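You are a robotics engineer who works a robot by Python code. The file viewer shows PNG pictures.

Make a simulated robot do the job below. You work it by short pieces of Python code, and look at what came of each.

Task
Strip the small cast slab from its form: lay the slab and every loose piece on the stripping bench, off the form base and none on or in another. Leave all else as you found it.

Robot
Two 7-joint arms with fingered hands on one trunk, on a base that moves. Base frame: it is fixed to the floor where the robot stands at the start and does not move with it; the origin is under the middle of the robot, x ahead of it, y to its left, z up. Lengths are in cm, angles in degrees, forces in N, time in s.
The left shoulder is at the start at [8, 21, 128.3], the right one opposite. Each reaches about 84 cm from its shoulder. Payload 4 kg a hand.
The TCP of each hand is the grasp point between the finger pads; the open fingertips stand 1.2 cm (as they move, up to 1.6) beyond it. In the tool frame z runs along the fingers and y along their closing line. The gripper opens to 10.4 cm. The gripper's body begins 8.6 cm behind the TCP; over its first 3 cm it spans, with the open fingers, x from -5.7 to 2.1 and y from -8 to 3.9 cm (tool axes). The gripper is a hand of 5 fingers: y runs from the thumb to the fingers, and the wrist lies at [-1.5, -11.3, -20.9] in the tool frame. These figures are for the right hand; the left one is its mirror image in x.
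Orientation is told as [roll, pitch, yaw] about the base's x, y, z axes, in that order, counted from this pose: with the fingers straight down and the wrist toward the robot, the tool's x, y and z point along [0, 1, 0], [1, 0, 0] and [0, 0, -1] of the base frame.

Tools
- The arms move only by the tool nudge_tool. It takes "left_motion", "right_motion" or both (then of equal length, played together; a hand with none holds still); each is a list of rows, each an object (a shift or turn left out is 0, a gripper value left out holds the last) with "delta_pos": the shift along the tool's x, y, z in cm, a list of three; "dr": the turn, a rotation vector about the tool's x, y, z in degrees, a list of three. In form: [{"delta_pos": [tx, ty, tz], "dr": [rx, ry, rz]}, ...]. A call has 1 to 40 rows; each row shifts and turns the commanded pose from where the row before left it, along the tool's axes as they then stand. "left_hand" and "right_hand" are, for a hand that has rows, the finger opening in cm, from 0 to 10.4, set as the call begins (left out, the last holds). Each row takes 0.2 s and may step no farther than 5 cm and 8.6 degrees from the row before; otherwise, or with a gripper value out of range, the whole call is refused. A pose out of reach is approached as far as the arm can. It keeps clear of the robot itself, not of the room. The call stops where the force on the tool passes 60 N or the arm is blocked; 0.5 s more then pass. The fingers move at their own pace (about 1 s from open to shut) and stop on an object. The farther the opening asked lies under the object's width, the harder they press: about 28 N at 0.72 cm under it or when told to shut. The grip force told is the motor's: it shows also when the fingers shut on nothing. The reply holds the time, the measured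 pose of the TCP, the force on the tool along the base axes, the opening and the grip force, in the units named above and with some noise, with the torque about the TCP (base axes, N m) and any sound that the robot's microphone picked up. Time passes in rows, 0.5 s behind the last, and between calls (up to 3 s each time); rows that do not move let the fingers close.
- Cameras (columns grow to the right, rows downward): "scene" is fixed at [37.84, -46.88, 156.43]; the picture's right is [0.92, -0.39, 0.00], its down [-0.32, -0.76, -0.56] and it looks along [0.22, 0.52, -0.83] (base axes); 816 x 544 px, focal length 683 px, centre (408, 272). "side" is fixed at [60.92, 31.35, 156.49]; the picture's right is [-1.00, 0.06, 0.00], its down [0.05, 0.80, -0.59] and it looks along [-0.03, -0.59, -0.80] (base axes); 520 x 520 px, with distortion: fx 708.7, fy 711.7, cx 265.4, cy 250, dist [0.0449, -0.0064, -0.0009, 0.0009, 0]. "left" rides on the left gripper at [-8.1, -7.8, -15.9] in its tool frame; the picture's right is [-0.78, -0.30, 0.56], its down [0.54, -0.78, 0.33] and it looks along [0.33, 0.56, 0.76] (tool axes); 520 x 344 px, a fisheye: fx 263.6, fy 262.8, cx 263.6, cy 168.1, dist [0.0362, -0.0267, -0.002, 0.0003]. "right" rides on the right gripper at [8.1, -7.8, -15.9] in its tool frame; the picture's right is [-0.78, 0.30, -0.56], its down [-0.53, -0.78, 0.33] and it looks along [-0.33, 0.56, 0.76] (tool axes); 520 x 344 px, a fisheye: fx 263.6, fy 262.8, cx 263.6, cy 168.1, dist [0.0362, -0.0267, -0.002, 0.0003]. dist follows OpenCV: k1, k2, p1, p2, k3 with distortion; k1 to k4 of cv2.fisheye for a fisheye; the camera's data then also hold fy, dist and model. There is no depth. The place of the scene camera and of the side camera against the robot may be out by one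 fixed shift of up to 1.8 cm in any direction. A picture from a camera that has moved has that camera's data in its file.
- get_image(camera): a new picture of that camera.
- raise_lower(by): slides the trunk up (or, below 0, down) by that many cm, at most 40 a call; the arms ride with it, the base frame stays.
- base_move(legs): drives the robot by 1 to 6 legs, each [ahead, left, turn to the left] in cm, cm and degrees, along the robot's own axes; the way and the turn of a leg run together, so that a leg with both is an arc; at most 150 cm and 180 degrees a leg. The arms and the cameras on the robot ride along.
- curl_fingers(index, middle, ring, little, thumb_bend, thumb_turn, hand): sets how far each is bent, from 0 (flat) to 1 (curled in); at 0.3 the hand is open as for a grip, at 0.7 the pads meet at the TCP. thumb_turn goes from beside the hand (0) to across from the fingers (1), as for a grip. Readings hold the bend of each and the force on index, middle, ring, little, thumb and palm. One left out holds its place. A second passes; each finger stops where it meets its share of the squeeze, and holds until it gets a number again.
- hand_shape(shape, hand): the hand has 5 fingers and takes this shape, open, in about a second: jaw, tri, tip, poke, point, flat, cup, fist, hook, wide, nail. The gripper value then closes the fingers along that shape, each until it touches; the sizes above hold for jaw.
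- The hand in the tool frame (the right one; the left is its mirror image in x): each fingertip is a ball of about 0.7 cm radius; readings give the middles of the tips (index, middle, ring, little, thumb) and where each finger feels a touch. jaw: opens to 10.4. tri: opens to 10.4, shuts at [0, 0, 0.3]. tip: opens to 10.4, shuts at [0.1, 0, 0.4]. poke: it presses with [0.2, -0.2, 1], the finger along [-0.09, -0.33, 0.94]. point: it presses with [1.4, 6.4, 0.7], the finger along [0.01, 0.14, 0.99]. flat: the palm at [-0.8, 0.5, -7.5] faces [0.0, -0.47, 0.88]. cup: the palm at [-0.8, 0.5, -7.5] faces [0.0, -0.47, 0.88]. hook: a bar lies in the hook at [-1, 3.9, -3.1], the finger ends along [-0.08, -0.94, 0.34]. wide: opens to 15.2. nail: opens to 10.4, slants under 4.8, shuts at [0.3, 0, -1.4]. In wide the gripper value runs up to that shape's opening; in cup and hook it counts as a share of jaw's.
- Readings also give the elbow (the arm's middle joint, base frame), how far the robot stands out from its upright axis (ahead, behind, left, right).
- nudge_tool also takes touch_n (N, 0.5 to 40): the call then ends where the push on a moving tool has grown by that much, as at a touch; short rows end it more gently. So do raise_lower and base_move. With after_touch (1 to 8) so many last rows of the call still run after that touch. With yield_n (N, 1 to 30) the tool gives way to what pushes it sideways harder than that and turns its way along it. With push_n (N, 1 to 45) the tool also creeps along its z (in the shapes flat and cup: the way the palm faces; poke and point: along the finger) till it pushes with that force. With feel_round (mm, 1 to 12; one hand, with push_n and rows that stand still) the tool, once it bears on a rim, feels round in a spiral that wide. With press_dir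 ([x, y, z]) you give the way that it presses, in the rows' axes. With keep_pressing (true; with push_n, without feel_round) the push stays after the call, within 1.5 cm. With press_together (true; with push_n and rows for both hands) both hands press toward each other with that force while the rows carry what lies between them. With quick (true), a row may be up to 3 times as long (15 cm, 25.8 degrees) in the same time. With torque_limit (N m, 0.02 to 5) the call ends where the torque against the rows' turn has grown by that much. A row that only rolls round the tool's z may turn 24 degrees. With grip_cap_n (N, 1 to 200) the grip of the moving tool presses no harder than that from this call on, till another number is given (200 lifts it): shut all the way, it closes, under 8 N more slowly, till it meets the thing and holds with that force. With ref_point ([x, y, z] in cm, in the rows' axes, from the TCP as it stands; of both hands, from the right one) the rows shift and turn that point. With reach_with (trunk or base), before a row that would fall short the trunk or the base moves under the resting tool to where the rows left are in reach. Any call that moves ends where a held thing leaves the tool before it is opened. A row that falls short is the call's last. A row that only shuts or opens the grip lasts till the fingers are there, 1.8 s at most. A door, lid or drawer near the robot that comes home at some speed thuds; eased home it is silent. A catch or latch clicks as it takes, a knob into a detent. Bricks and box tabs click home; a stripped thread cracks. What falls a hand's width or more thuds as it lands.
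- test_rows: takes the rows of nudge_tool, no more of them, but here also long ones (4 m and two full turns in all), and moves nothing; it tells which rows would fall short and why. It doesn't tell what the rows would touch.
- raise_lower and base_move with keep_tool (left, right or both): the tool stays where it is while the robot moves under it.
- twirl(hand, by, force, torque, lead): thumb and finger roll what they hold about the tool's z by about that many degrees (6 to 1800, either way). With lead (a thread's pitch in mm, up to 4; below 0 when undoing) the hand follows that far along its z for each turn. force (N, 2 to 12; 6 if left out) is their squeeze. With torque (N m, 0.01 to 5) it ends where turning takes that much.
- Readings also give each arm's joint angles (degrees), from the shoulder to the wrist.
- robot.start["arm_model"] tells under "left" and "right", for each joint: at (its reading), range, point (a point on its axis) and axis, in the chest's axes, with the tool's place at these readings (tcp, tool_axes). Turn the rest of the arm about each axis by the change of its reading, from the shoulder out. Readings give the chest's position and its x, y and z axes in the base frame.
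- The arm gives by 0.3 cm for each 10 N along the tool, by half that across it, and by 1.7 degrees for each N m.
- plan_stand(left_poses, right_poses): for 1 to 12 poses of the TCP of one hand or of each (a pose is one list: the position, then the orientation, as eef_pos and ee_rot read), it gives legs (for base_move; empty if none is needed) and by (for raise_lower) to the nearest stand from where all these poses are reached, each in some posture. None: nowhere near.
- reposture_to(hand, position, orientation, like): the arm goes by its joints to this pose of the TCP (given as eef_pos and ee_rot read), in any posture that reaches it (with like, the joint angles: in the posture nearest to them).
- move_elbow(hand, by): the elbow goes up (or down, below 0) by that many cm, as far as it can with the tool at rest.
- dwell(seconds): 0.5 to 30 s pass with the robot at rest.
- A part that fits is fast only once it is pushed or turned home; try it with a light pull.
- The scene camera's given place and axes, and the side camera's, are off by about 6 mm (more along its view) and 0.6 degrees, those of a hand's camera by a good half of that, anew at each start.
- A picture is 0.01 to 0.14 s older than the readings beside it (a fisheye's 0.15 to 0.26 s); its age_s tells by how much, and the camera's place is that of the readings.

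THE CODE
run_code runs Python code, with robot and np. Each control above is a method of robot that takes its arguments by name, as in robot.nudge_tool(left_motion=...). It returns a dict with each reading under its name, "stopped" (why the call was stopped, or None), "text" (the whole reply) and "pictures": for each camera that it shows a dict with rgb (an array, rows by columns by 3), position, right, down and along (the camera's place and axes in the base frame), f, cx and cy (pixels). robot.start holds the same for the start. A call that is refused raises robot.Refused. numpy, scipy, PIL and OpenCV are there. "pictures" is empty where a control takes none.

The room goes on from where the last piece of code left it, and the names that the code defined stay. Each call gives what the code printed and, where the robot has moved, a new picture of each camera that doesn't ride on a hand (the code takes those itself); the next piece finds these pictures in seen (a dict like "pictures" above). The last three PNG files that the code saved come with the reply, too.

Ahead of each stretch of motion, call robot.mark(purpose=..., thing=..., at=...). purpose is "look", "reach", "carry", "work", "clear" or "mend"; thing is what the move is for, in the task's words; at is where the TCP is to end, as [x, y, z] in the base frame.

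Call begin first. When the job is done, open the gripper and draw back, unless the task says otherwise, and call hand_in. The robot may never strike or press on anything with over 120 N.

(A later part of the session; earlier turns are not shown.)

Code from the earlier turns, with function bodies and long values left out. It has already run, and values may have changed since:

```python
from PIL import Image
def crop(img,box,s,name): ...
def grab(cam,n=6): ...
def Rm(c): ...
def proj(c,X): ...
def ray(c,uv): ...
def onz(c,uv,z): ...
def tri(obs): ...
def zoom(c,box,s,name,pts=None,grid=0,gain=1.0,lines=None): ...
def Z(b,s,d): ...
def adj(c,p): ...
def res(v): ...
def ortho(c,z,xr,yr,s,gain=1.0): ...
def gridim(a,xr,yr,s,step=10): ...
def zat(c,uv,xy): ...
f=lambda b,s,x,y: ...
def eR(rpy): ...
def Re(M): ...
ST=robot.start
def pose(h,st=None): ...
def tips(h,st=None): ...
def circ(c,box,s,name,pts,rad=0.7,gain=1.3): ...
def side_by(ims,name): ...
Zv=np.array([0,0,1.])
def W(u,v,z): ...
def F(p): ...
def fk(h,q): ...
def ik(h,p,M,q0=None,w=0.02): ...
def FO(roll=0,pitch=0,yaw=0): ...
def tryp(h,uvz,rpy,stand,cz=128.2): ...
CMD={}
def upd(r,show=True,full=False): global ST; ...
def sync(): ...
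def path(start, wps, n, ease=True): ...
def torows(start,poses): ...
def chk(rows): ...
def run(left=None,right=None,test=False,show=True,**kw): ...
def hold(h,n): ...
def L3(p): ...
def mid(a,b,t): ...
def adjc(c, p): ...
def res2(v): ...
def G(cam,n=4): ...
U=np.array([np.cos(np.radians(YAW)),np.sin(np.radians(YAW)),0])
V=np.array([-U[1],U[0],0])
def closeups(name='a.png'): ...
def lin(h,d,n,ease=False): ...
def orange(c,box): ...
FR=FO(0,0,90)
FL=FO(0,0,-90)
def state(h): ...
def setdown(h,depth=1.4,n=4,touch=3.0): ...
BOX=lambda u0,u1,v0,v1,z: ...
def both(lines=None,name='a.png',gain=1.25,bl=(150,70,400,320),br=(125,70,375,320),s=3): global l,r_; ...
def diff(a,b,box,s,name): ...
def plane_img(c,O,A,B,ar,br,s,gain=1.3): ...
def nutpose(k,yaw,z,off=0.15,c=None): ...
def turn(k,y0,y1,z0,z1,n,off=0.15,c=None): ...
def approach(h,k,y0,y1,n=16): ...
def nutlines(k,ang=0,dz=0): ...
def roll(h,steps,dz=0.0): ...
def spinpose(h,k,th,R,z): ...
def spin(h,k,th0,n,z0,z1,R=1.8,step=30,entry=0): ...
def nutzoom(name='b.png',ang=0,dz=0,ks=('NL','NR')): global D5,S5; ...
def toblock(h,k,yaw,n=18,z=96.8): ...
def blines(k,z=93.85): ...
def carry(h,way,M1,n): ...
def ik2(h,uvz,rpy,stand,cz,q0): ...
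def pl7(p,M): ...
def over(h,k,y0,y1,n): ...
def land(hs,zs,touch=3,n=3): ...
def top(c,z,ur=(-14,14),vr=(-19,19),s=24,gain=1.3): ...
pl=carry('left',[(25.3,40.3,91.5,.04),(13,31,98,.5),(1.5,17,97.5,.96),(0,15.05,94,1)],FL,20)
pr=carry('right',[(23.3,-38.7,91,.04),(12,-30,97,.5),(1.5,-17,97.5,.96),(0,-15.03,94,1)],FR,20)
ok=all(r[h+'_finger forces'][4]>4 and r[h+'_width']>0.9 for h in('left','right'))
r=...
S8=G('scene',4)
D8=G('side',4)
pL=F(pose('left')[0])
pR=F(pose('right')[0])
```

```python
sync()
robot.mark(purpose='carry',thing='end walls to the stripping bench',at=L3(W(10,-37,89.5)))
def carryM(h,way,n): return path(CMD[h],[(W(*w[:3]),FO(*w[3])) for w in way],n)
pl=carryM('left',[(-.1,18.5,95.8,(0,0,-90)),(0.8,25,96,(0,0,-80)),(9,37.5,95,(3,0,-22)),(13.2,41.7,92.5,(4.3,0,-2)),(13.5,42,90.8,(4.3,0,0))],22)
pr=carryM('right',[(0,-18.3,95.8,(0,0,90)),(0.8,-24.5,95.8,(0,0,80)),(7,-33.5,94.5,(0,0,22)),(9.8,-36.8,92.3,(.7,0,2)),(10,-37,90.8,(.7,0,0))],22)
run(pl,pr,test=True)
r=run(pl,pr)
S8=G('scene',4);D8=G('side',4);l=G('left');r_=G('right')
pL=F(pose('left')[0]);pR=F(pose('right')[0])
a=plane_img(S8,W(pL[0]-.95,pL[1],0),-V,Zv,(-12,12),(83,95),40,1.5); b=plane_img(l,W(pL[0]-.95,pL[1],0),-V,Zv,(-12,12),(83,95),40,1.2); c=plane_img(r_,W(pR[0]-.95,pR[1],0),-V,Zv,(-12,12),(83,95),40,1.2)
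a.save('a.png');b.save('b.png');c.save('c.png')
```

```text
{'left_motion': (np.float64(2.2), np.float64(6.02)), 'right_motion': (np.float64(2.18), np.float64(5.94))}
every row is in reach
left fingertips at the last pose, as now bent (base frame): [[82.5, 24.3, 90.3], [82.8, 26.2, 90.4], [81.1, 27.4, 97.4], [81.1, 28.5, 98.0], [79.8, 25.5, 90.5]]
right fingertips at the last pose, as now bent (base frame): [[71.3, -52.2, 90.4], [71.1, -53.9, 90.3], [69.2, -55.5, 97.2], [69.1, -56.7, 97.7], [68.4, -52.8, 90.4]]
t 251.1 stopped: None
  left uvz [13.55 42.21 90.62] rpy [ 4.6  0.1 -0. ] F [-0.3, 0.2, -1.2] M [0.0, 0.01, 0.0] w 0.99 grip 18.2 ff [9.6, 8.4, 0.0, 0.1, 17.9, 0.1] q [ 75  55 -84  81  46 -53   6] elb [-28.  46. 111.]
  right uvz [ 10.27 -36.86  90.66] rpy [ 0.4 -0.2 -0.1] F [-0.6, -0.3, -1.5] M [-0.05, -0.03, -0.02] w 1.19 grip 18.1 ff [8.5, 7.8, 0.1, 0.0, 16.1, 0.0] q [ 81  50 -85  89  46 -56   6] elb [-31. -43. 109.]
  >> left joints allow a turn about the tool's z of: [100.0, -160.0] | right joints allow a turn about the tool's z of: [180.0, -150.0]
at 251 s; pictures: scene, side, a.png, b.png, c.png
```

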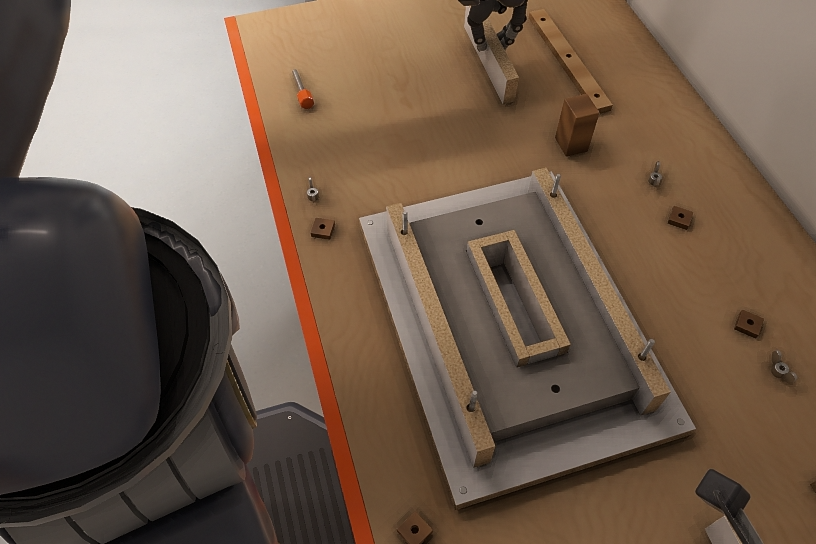

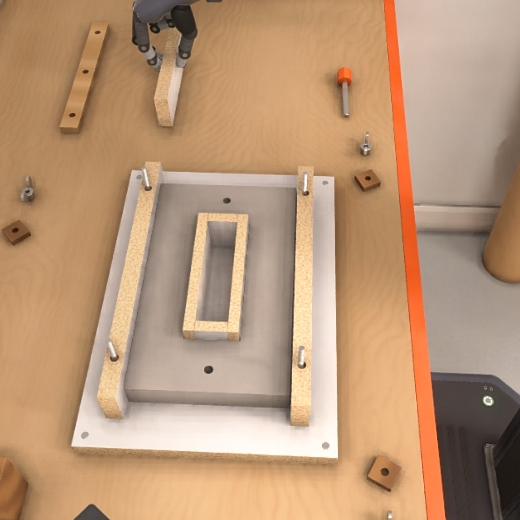

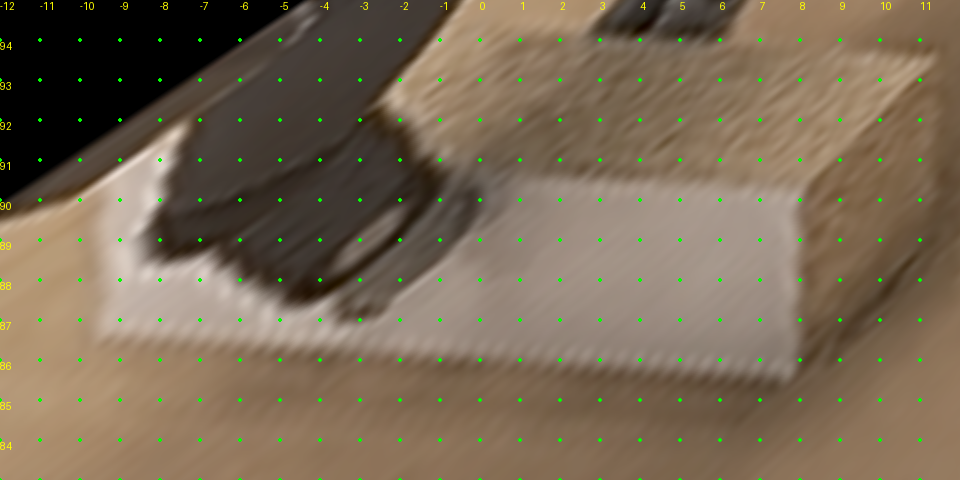

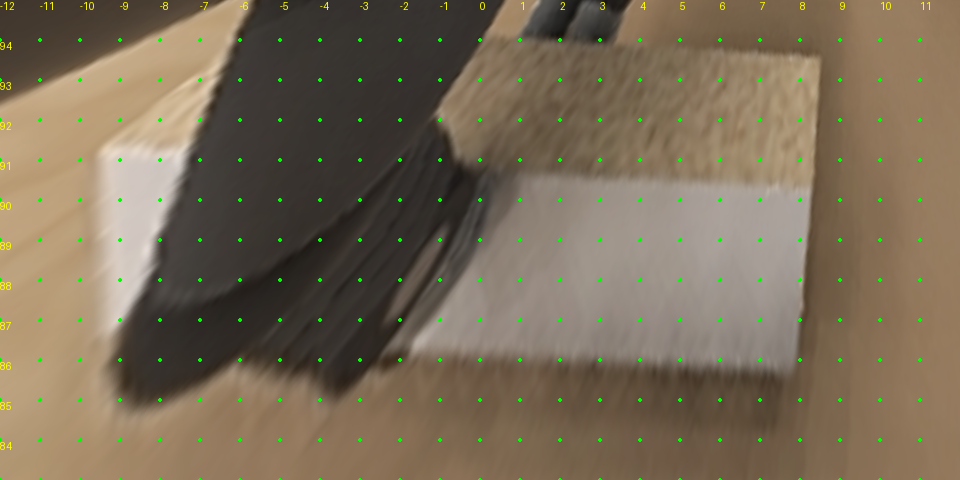

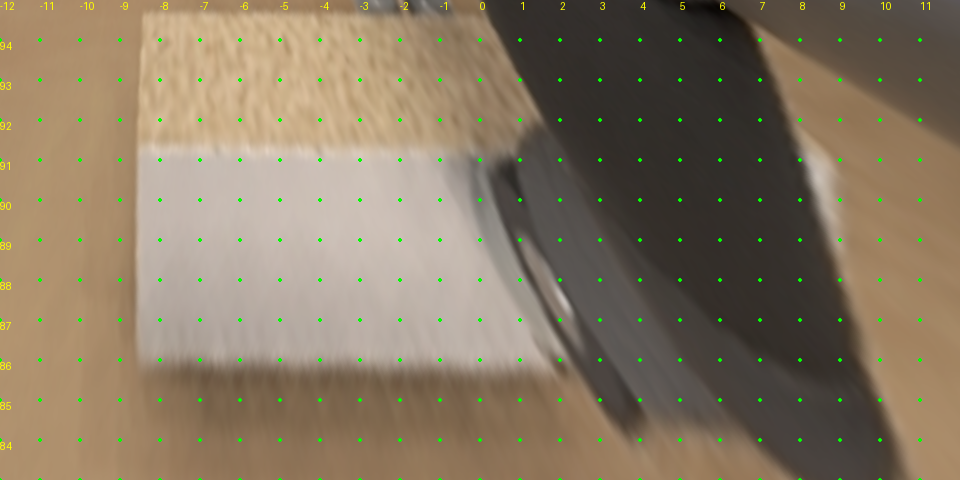

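```python
sync()
pl=path(CMD['left'],[(CMD['left'][0]-Zv*.4,FO(1.4,0,0)),(CMD['left'][0]-Zv*1.2,FO(1.3,0,0))],5,ease=False)
r=run(pl,lin('right',[0,0,-1.15],5),touch_n=6)
```

```text
t 252.4 stopped: None
  left uvz [13.6  42.12 89.63] rpy [ 1.3  0.2 -0.1] F [-1.1, 0.5, -0.5] M [0.02, -0.01, -0.03] w 1.01 grip 18.7 ff [9.5, 9.4, 0.1, 0.1, 18.8, 0.1] q [ 75  54 -83  78  51 -51   2] elb [-28.  46. 110.]
  right uvz [ 10.01 -36.9   89.58] rpy [ 1.  -0.3 -0. ] F [0.5, -0.2, -1.1] M [-0.01, 0.01, 0.02] w 1.19 grip 17.7 ff [8.5, 7.8, 0.0, 0.1, 16.2, 0.0] q [ 82  48 -86  88  46 -54   5] elb [-31. -42. 108.]
  >> left joints allow a turn about the tool's z of: [90.0, -150.0] | right joints allow a turn about the tool's z of: [120.0, -150.0]
at 252 s; pictures: scene, side
```

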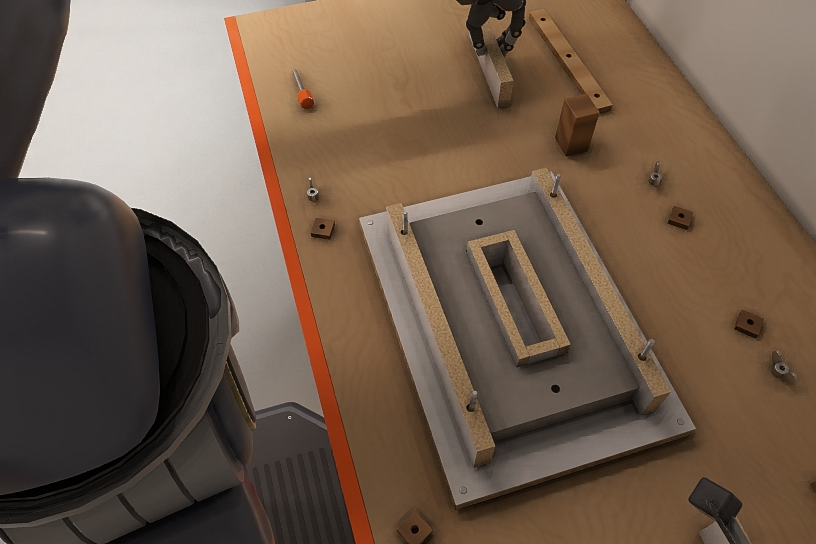

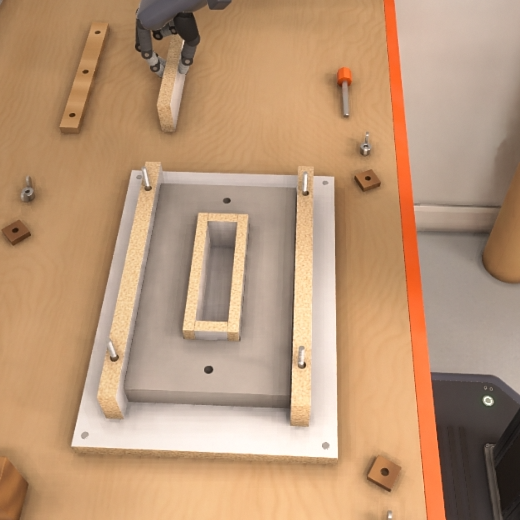

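```python
r=run(lin('left',[0,0,-.3],2),lin('right',[0,0,-.35],2),touch_n=5)
```

```text
t 253.3 stopped: None
  left uvz [13.4  42.15 89.43] rpy [ 1.3  0.1 -0.1] F [0.6, 0.3, 0.8] M [-0.02, 0.04, 0.0] w 1.01 grip 18.1 ff [10.1, 8.4, 0.0, 0.0, 18.0, 0.0] q [ 75  54 -84  78  51 -51   2] elb [-28.  45. 110.]
  right uvz [  9.91 -36.91  89.44] rpy [ 0.9 -0.4 -0. ] F [-1.6, 1.1, 3.3] M [0.03, 0.02, 0.0] w 1.2 grip 17.5 ff [8.5, 8.7, 0.0, 0.0, 18.4, 0.0] q [ 82  48 -86  88  46 -54   5] elb [-31. -42. 108.]
  >> left joints allow a turn about the tool's z of: [90.0, -150.0] | right joints allow a turn about the tool's z of: [180.0, -140.0]
at 253 s; pictures: scene, side
```

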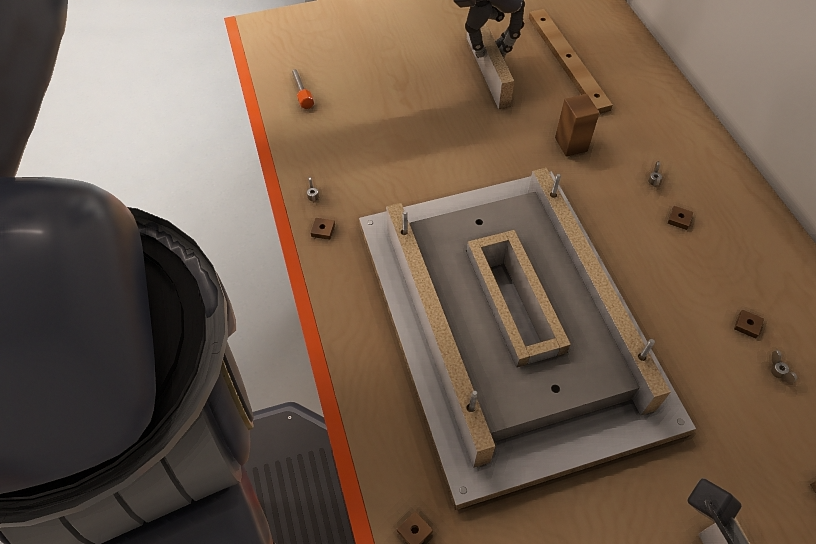

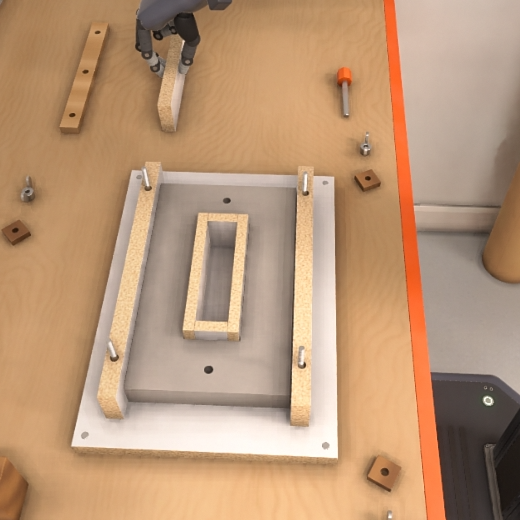

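```python
robot.mark(purpose='clear',thing='end walls',at=L3(W(10,-37,94)))
r=run(hold('left',1),hold('right',1),left_hand=3.9,right_hand=3.9,show=False); sync()
robot.mark(purpose='reach',thing='far long wall of the form',at=L3(W(9.5,0,91.5)))
Z0=(0,0,0)
pl=carryM('left',[(13.3,41.8,93.5,Z0),(11.5,30,98,Z0),(9.8,9,98.3,Z0),(9.5,0.5,96,Z0),(9.5,0,91.5,Z0)],23)
pr=carryM('right',[(9.8,-36.8,93.5,Z0),(2,-33,97.5,Z0),(-6,-27,98,Z0)],23)
run(pl,pr,test=True)
r=run(pl,pr)
r=run(left=hold('left',1),left_hand=0,grip_cap_n=20); print(r['left_fingertips'],r.get('left_touch'))
both(None,bl=(110,0,520,344),br=(0,0,410,344),s=1.8)
```

```text
{'left_motion': (np.float64(3.06), np.float64(0.56)), 'right_motion': (np.float64(1.61), np.float64(0.26))}
every row is in reach
left fingertips at the last pose, as now bent (base frame): [[75.8, -17.4, 91.3], [76.0, -15.6, 91.3], [72.7, -13.6, 97.2], [72.8, -12.4, 97.9], [70.5, -15.9, 91.4]]
right fingertips at the last pose, as now bent (base frame): [[57.8, -40.8, 97.5], [57.7, -42.6, 97.5], [54.2, -43.9, 103.4], [54.0, -44.9, 104.1], [52.4, -41.2, 97.6]]
t 260.9 stopped: None
  left uvz [ 9.49 -0.16 91.75] rpy [ 0.1 -0.3 -0.2] F [0.9, -0.1, 0.2] M [-0.01, 0.02, 0.0] w 3.81 grip 0.1 ff [0.0, 0.1, 0.0, 0.0, 0.0, 0.1] q [ 16  50 -83  90  15 -82  71] elb [-11.  30. 109.]
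  right uvz [ -5.98 -27.12  97.95] rpy [ 0.   0.1 -0.1] F [-0.2, -0.3, -0.2] M [0.03, 0.02, 0.0] w 3.86 grip 0.1 ff [0.1, 0.0, 0.0, 0.0, 0.0, 0.0] q [ 107   62 -111  134   36  -64   34] elb [-42. -45. 114.]
  >> left joints allow a turn about the tool's z of: [180.0, -140.0] | right joints allow a turn about the tool's z of: [50.0, -230.0]
t 263.3 stopped: None
  left uvz [ 9.57 -0.19 91.75] rpy [ 0.1 -0.3 -0.2] F [-0.9, -0.1, 0.1] M [-0.03, -0.02, -0.04] w 1.18 grip 20.2 ff [9.1, 9.8, 0.0, 0.1, 19.3, 0.0] q [ 16  50 -83  90  15 -82  71] elb [-11.  30. 108.]
  right uvz [ -6.16 -27.05  97.91] rpy [ 0.   0.1 -0.1] F [0.0, -0.9, -0.4] M [0.0, -0.03, 0.02] w 3.86 grip 0.1 ff [0.0, 0.0, 0.1, 0.0, 0.0, 0.0] q [ 107   62 -111  134   36  -65   34] elb [-42. -45. 114.]
  >> left joints allow a turn about the tool's z of: [180.0, -140.0]
[[-0.78, 1.28, 0.39], [0.76, 1.27, 0.33], [2.53, -0.59, -6.34], [3.58, -0.68, -6.84], [0.0, -1.52, 0.27]] [[-0.86, 0.9, 0.37], [0.91, 0.95, 0.38], None, None, [0.05, -0.99, 0.37]]
at 263 s; pictures: scene, side, a.png
```

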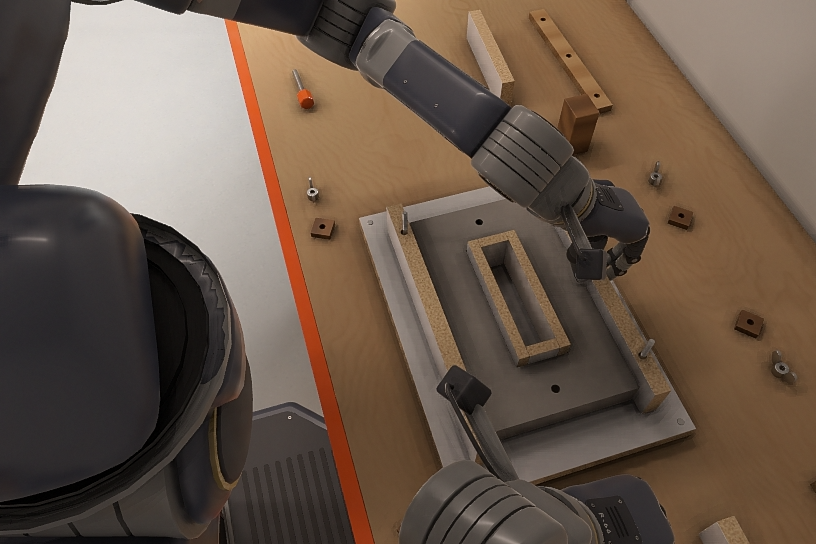

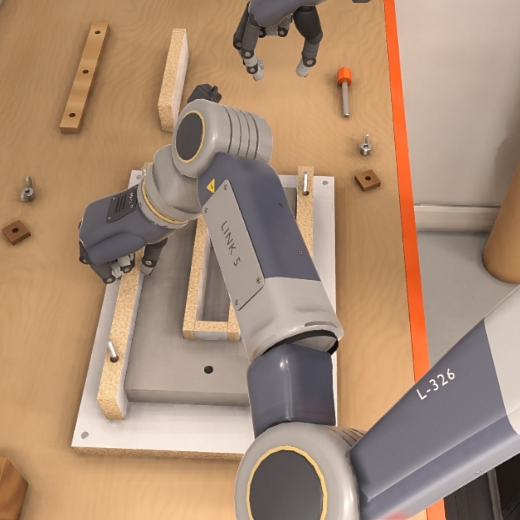

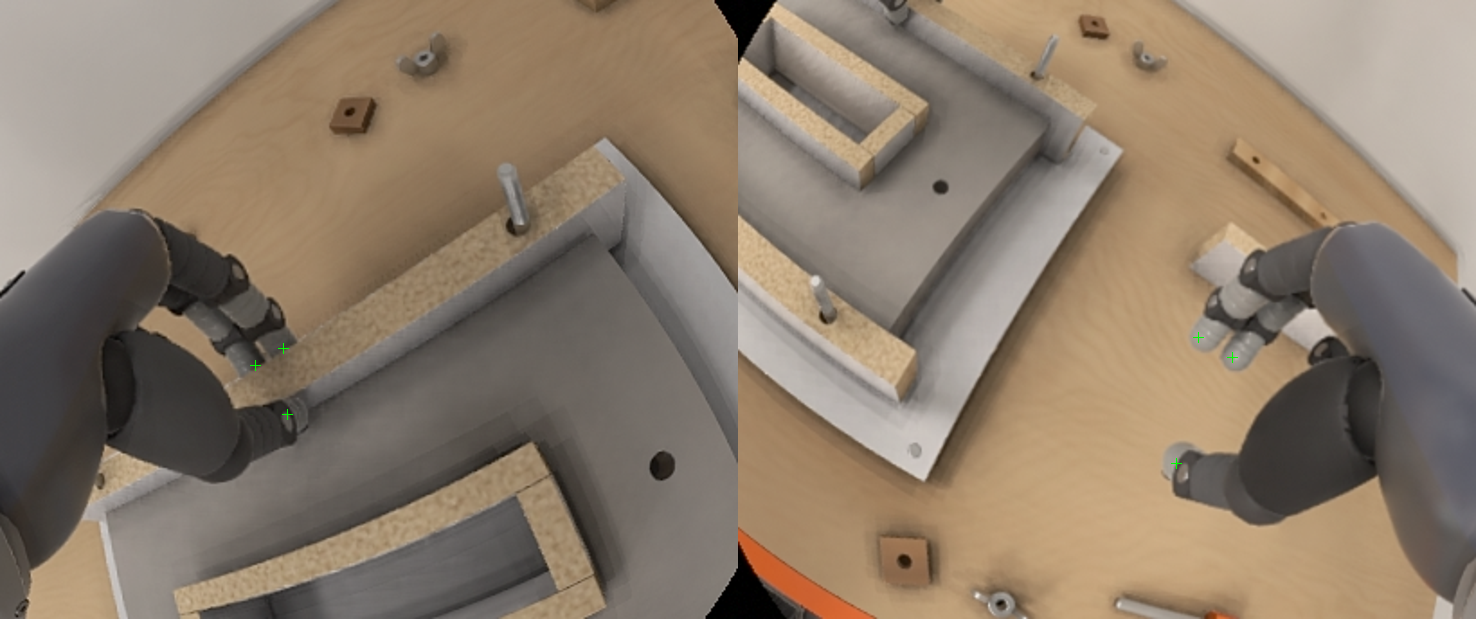

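```python
upd(ST)
sc=G('scene',4); sd=G('side',4)
zoom(sc,(0,0,816,544),1.7,'b.png',gain=1.2)
zoom(sd,(0,0,520,520),2,'c.png',gain=1.2)
both(bl=(0,0,520,344),br=(0,0,520,344),s=1.6)
```

```text
t 263.3 stopped: None
  left uvz [ 9.57 -0.19 91.75] rpy [ 0.1 -0.3 -0.2] F [-0.9, -0.1, 0.1] M [-0.03, -0.02, -0.04] w 1.18 grip 20.2 ff [9.1, 9.8, 0.0, 0.1, 19.3, 0.0] q [ 16  50 -83  90  15 -82  71] elb [-11.  30. 108.]
  right uvz [ -6.16 -27.05  97.91] rpy [ 0.   0.1 -0.1] F [0.0, -0.9, -0.4] M [0.0, -0.03, 0.02] w 3.86 grip 0.1 ff [0.0, 0.0, 0.1, 0.0, 0.0, 0.0] q [ 107   62 -111  134   36  -65   34] elb [-42. -45. 114.]
  >> left joints allow a turn about the tool's z of: [180.0, -140.0]
at 263 s; pictures: b.png, c.png, a.png
```

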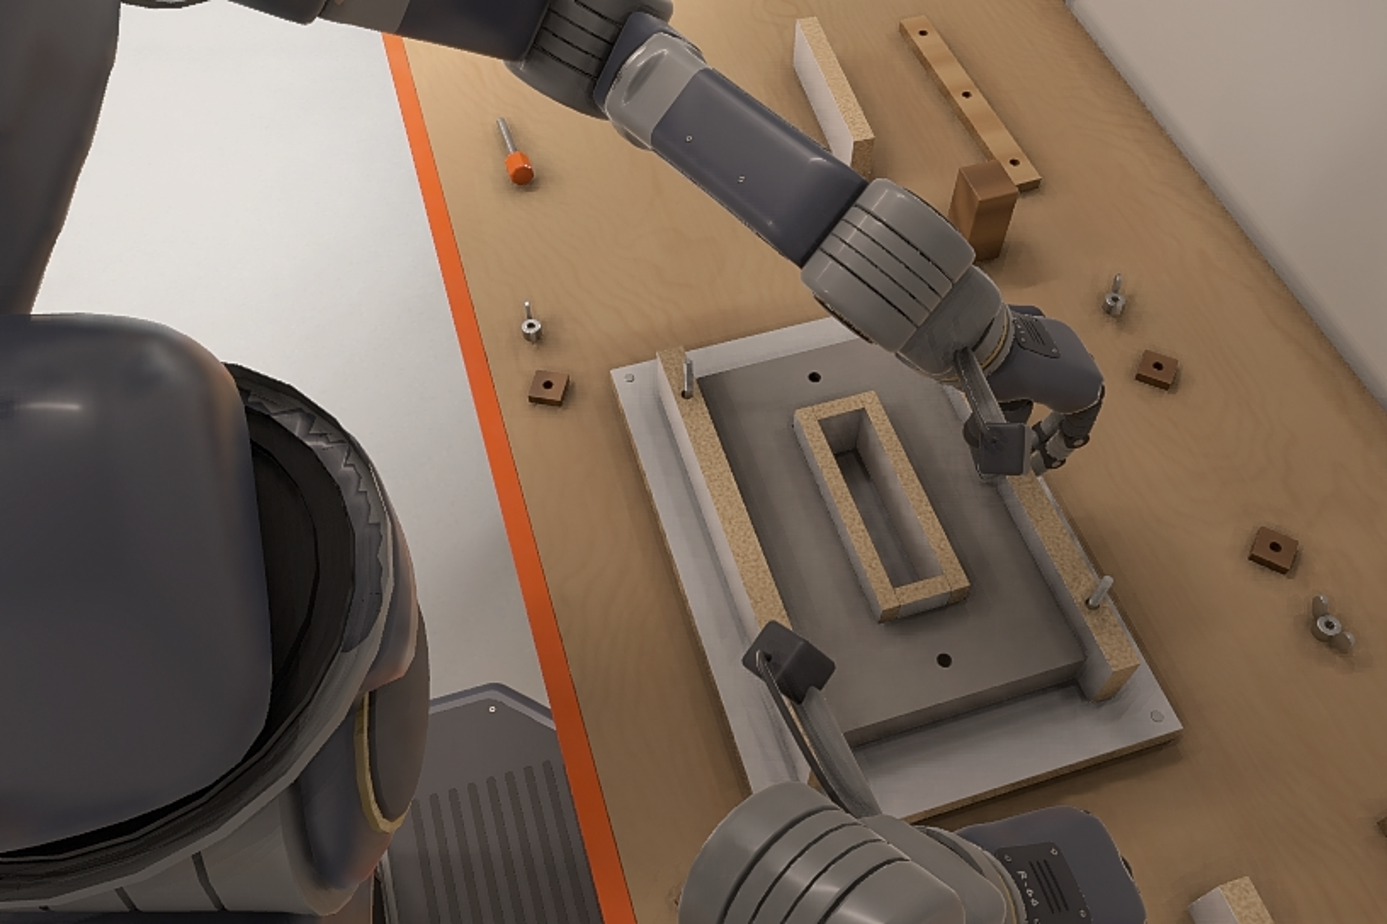

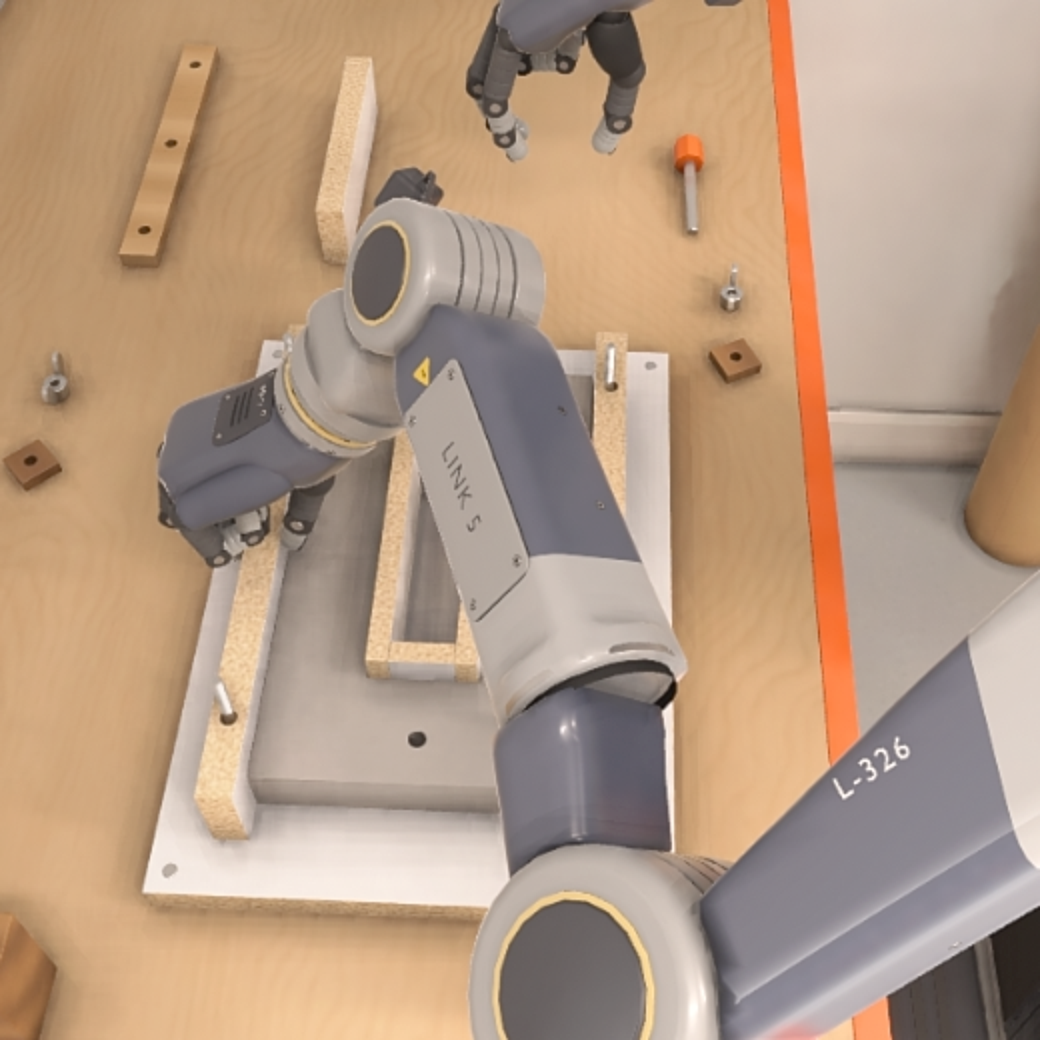

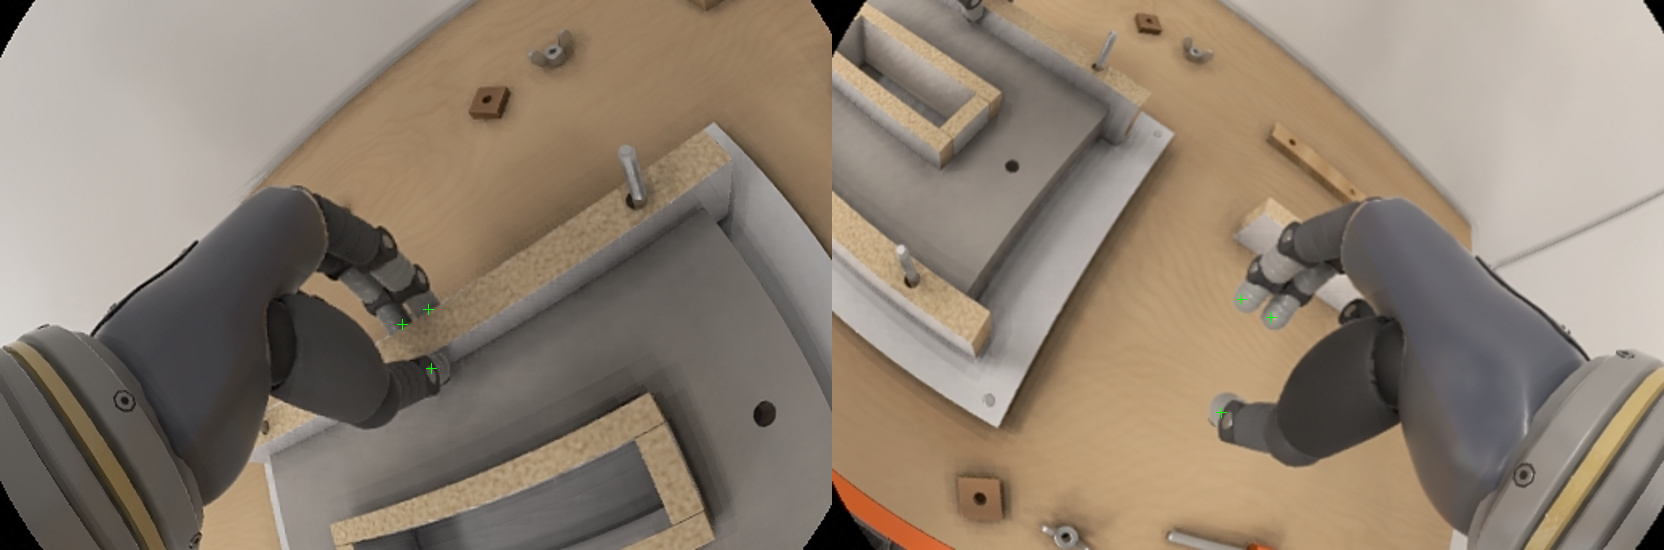

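```python
print(np.round([F(t) for t in tips('left')],2))
sync()
ZP=CMD['left'][0][2]
robot.mark(purpose='work',thing='far long wall of the form',at=L3(CMD['left'][0]+[0,0,9.3]))
r=run(left=lin('left',[0,0,2.4],6),touch_n=14)
print(np.round([F(t) for t in tips('left')],2))
both(bl=(0,0,520,344),br=(0,0,520,344),s=1.6)
```

```text
[[10.85 -0.98 91.37]
 [10.85  0.56 91.43]
 [ 8.96  2.33 98.09]
 [ 8.87  3.38 98.59]
 [ 8.05 -0.19 91.47]]
t 264.9 stopped: None
  left uvz [ 9.63 -0.08 94.07] rpy [ 0.1 -0.3 -0.2] F [-1.4, -0.4, -3.1] M [-0.01, 0.0, 0.0] w 1.19 grip 20.1 ff [8.8, 9.6, 0.0, 0.0, 19.7, 0.0] q [ 15  52 -81  92  17 -85  70] elb [-10.  30. 110.]
  right uvz [ -6.15 -27.05  97.91] rpy [ 0.   0.1 -0.1] F [0.5, 0.6, 0.2] M [-0.02, 0.05, 0.0] w 3.86 grip 0.1 ff [0.0, 0.0, 0.1, 0.0, 0.0, 0.1] q [ 107   62 -112  134   35  -64   34] elb [-42. -45. 115.]
  >> left joints allow a turn about the tool's z of: [190.0, -130.0]
[[ 10.91  -0.86  93.69]
 [ 10.91   0.68  93.75]
 [  9.11   2.41 100.59]
 [  9.03   3.64 101.11]
 [  8.11  -0.07  93.79]]
at 265 s; pictures: scene, side, a.png
```

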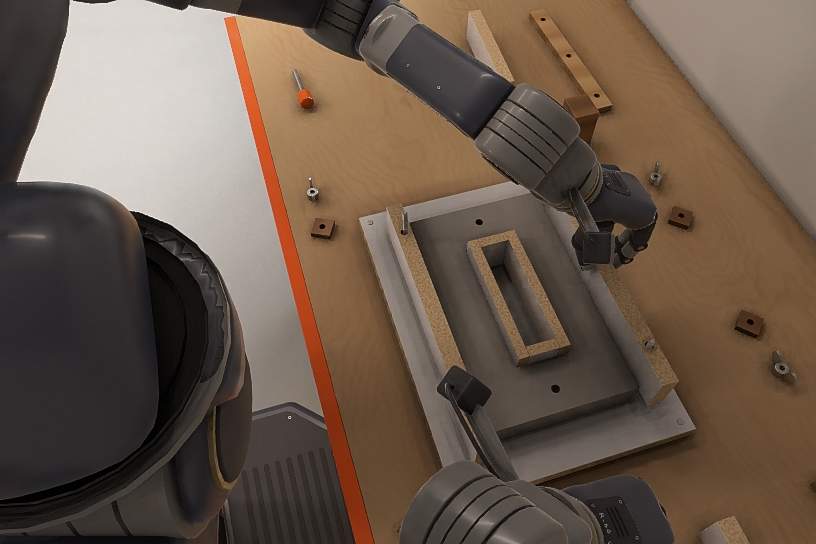

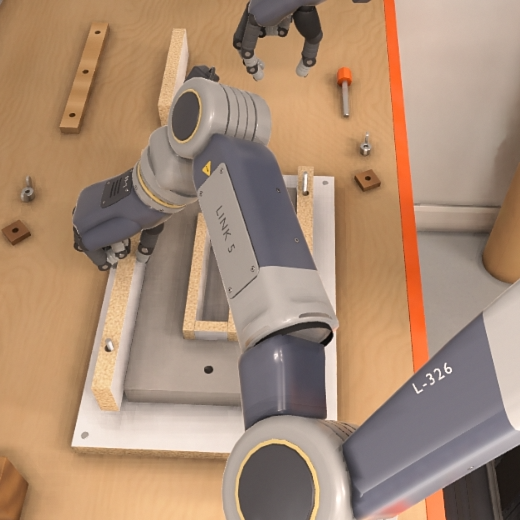

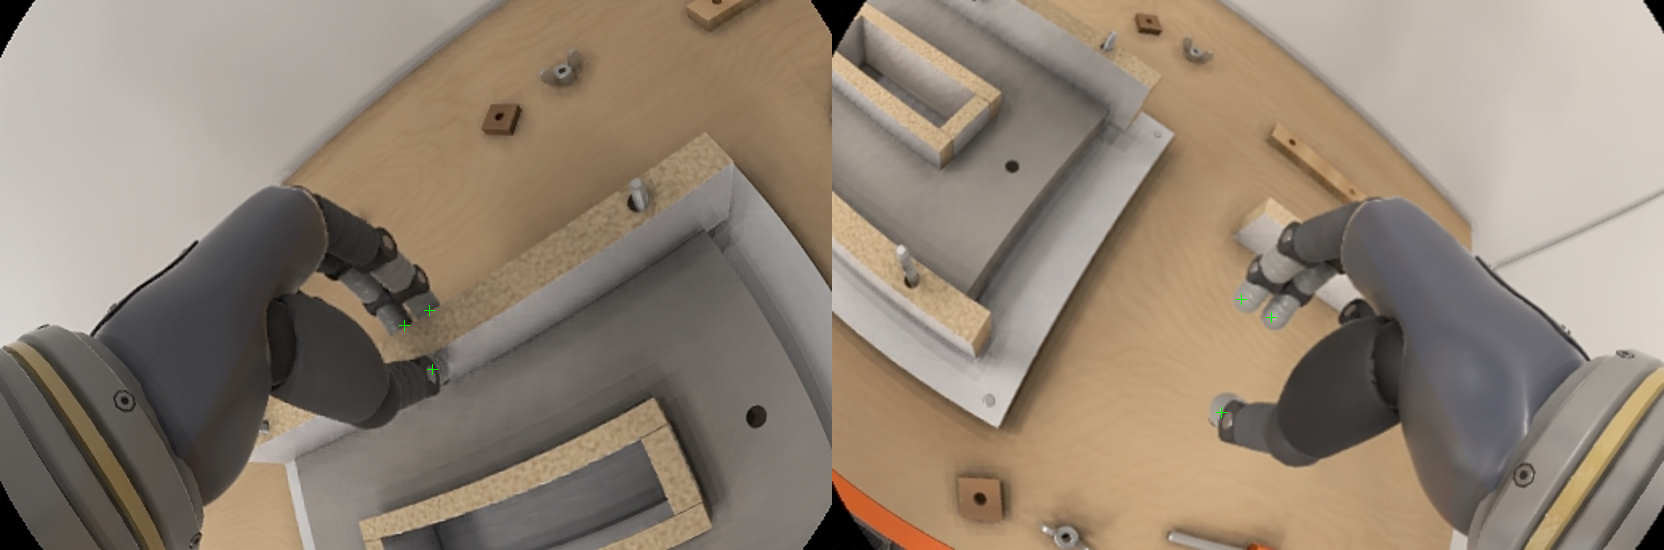

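```python
p=CMD['left'][0]
r=run(left=lin('left',[0,0,ZP+9.4-p[2]],8),touch_n=10)
both(bl=(0,0,520,344),br=(0,0,520,344),s=1.6)
```

```text
t 266.7 stopped: stopped in row 4 (left hand): the force on the tool changed by as much as was asked; the commanded pose now lies on the row's line, as far along as the tool got
  left uvz [ 9.54 -0.07 96.12] rpy [-0.  -0.4  0.1] F [-0.2, 0.1, -1.5] M [-0.05, 0.0, 0.01] w 1.14 grip 19.9 ff [9.2, 9.8, 0.0, 0.1, 19.0, 0.0] q [ 14  54 -79  93  18 -88  69] elb [-10.  30. 111.]
  right uvz [ -6.17 -27.03  97.91] rpy [ 0.   0.1 -0.1] F [0.3, -0.2, -0.2] M [-0.01, 0.01, -0.04] w 3.86 grip 0.0 ff [0.0, 0.1, 0.0, 0.1, 0.1, 0.1] q [ 107   62 -112  134   35  -64   34] elb [-42. -45. 115.]
  >> left joints allow a turn about the tool's z of: [200.0, -50.0] | stopped in row 4 (left hand): the force on the tool changed by as much as was asked; the commanded pose now lies on the row's line, as far along as the tool got
at 267 s; pictures: scene, side, a.png
```

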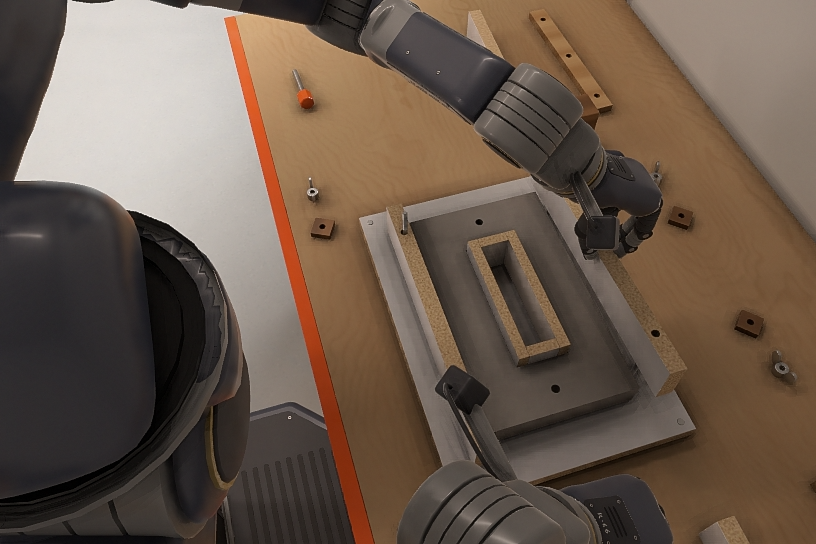

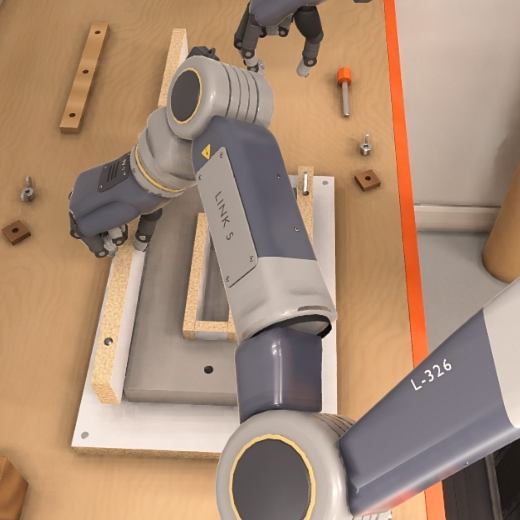

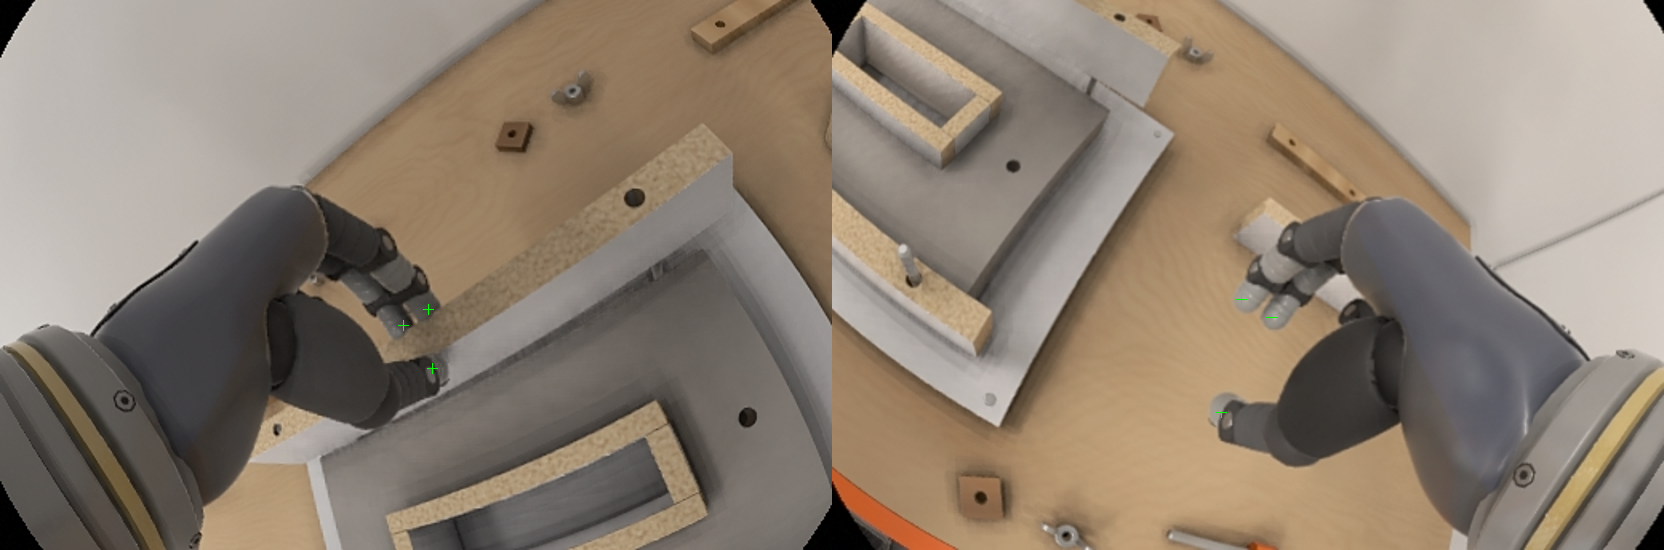

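```python
print(np.round([F(t) for t in tips('left')],2))
print(ST['text'])
sc=G('scene',4); sd=G('side',4); l=G('left',4); r_=G('right',4)
zoom(sd,(60,160,200,430),4,'b.png',gain=1.0,pts=tips('left')[[0,1,4]],grid=20)
a=Image.open('b.png').copy()
zoom(sc,(530,150,710,420),4,'b.png',gain=1.5,pts=tips('left')[[0,1,4]],grid=20)
side_by([a,Image.open('b.png').copy()],'b.png')
zoom(l,(130,60,480,310),4,'a.png',gain=1.3,pts=tips('left')[[0,1,4]],grid=20)
```

```text
[[ 10.82  -0.85  95.74]
 [ 10.81   0.69  95.8 ]
 [  8.99   2.42 102.64]
 [  8.91   3.65 103.16]
 [  8.02  -0.08  95.84]]
t: 266.7
left_eef_pos: [73.22, -16.16, 96.12]
left_ee_rot: [0.0, -0.4, -5.6]
left_wrist_force: [-0.2, 0.1, -1.5]
left_moment: [-0.05, 0.0, 0.01]
left_width: 1.14
left_finger_force: 19.9
left_shape: tri
left_bend: [0.65, 0.65, 1.0, 1.0, 0.64, 1.0]
left_finger forces: [9.2, 9.8, 0.0, 0.1, 19.0, 0.0]
left_fingertips: [[-0.78, 1.28, 0.39], [0.76, 1.27, 0.33], [2.5, -0.5, -6.52], [3.73, -0.58, -7.04], [0.0, -1.52, 0.27]]
left_touch: [[-0.83, 0.82, 0.45], [0.94, 0.93, 0.4], -, -, [0.03, -1.02, 0.29]]
left_joint angles: [14.5, 53.7, -79.0, 93.3, 18.3, -87.7, 69.0]
left_elbow: [57.03, 15.45, 110.55]
right_eef_pos: [54.92, -41.43, 97.91]
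right_ee_rot: [0.0, 0.1, -5.8]
right_wrist_force: [0.3, -0.2, -0.2]
right_moment: [-0.01, 0.01, -0.04]
right_width: 3.86
right_finger_force: 0.0
right_shape: tri
right_bend: [0.55, 0.55, 0.95, 0.96, 0.55, 1.0]
right_finger forces: [0.0, 0.1, 0.0, 0.1, 0.1, 0.1]
right_fingertips: [[0.92, 2.64, 0.4], [-0.93, 2.72, 0.42], [-2.45, -0.61, -5.42], [-3.6, -0.72, -6.22], [-0.03, -2.8, 0.28]]
right_joint angles: [107.0, 61.6, -111.6, 134.2, 35.2, -64.3, 34.5]
right_elbow: [17.08, -55.7, 114.9]
left joints allow a turn about the tool's z of: [200.0, -50.0]
trunk travel left (down, up): [-65.8, 18.2]
robot x, y, heading: [23.55, -10.19, -5.8]
stands out: [55.3, 27.0, 35.3, 53.8]
chest position: [23.72, -10.27, 128.25]
chest axes: [[0.9947, -0.1028, -0.0017], [0.1028, 0.9947, 0.0009], [0.0016, -0.001, 1.0]]
stopped in row 4 (left hand): the force on the tool changed by as much as was asked; the commanded pose now lies on the row's line, as far along as the tool got
at 267 s; pictures: b.png, a.png
```

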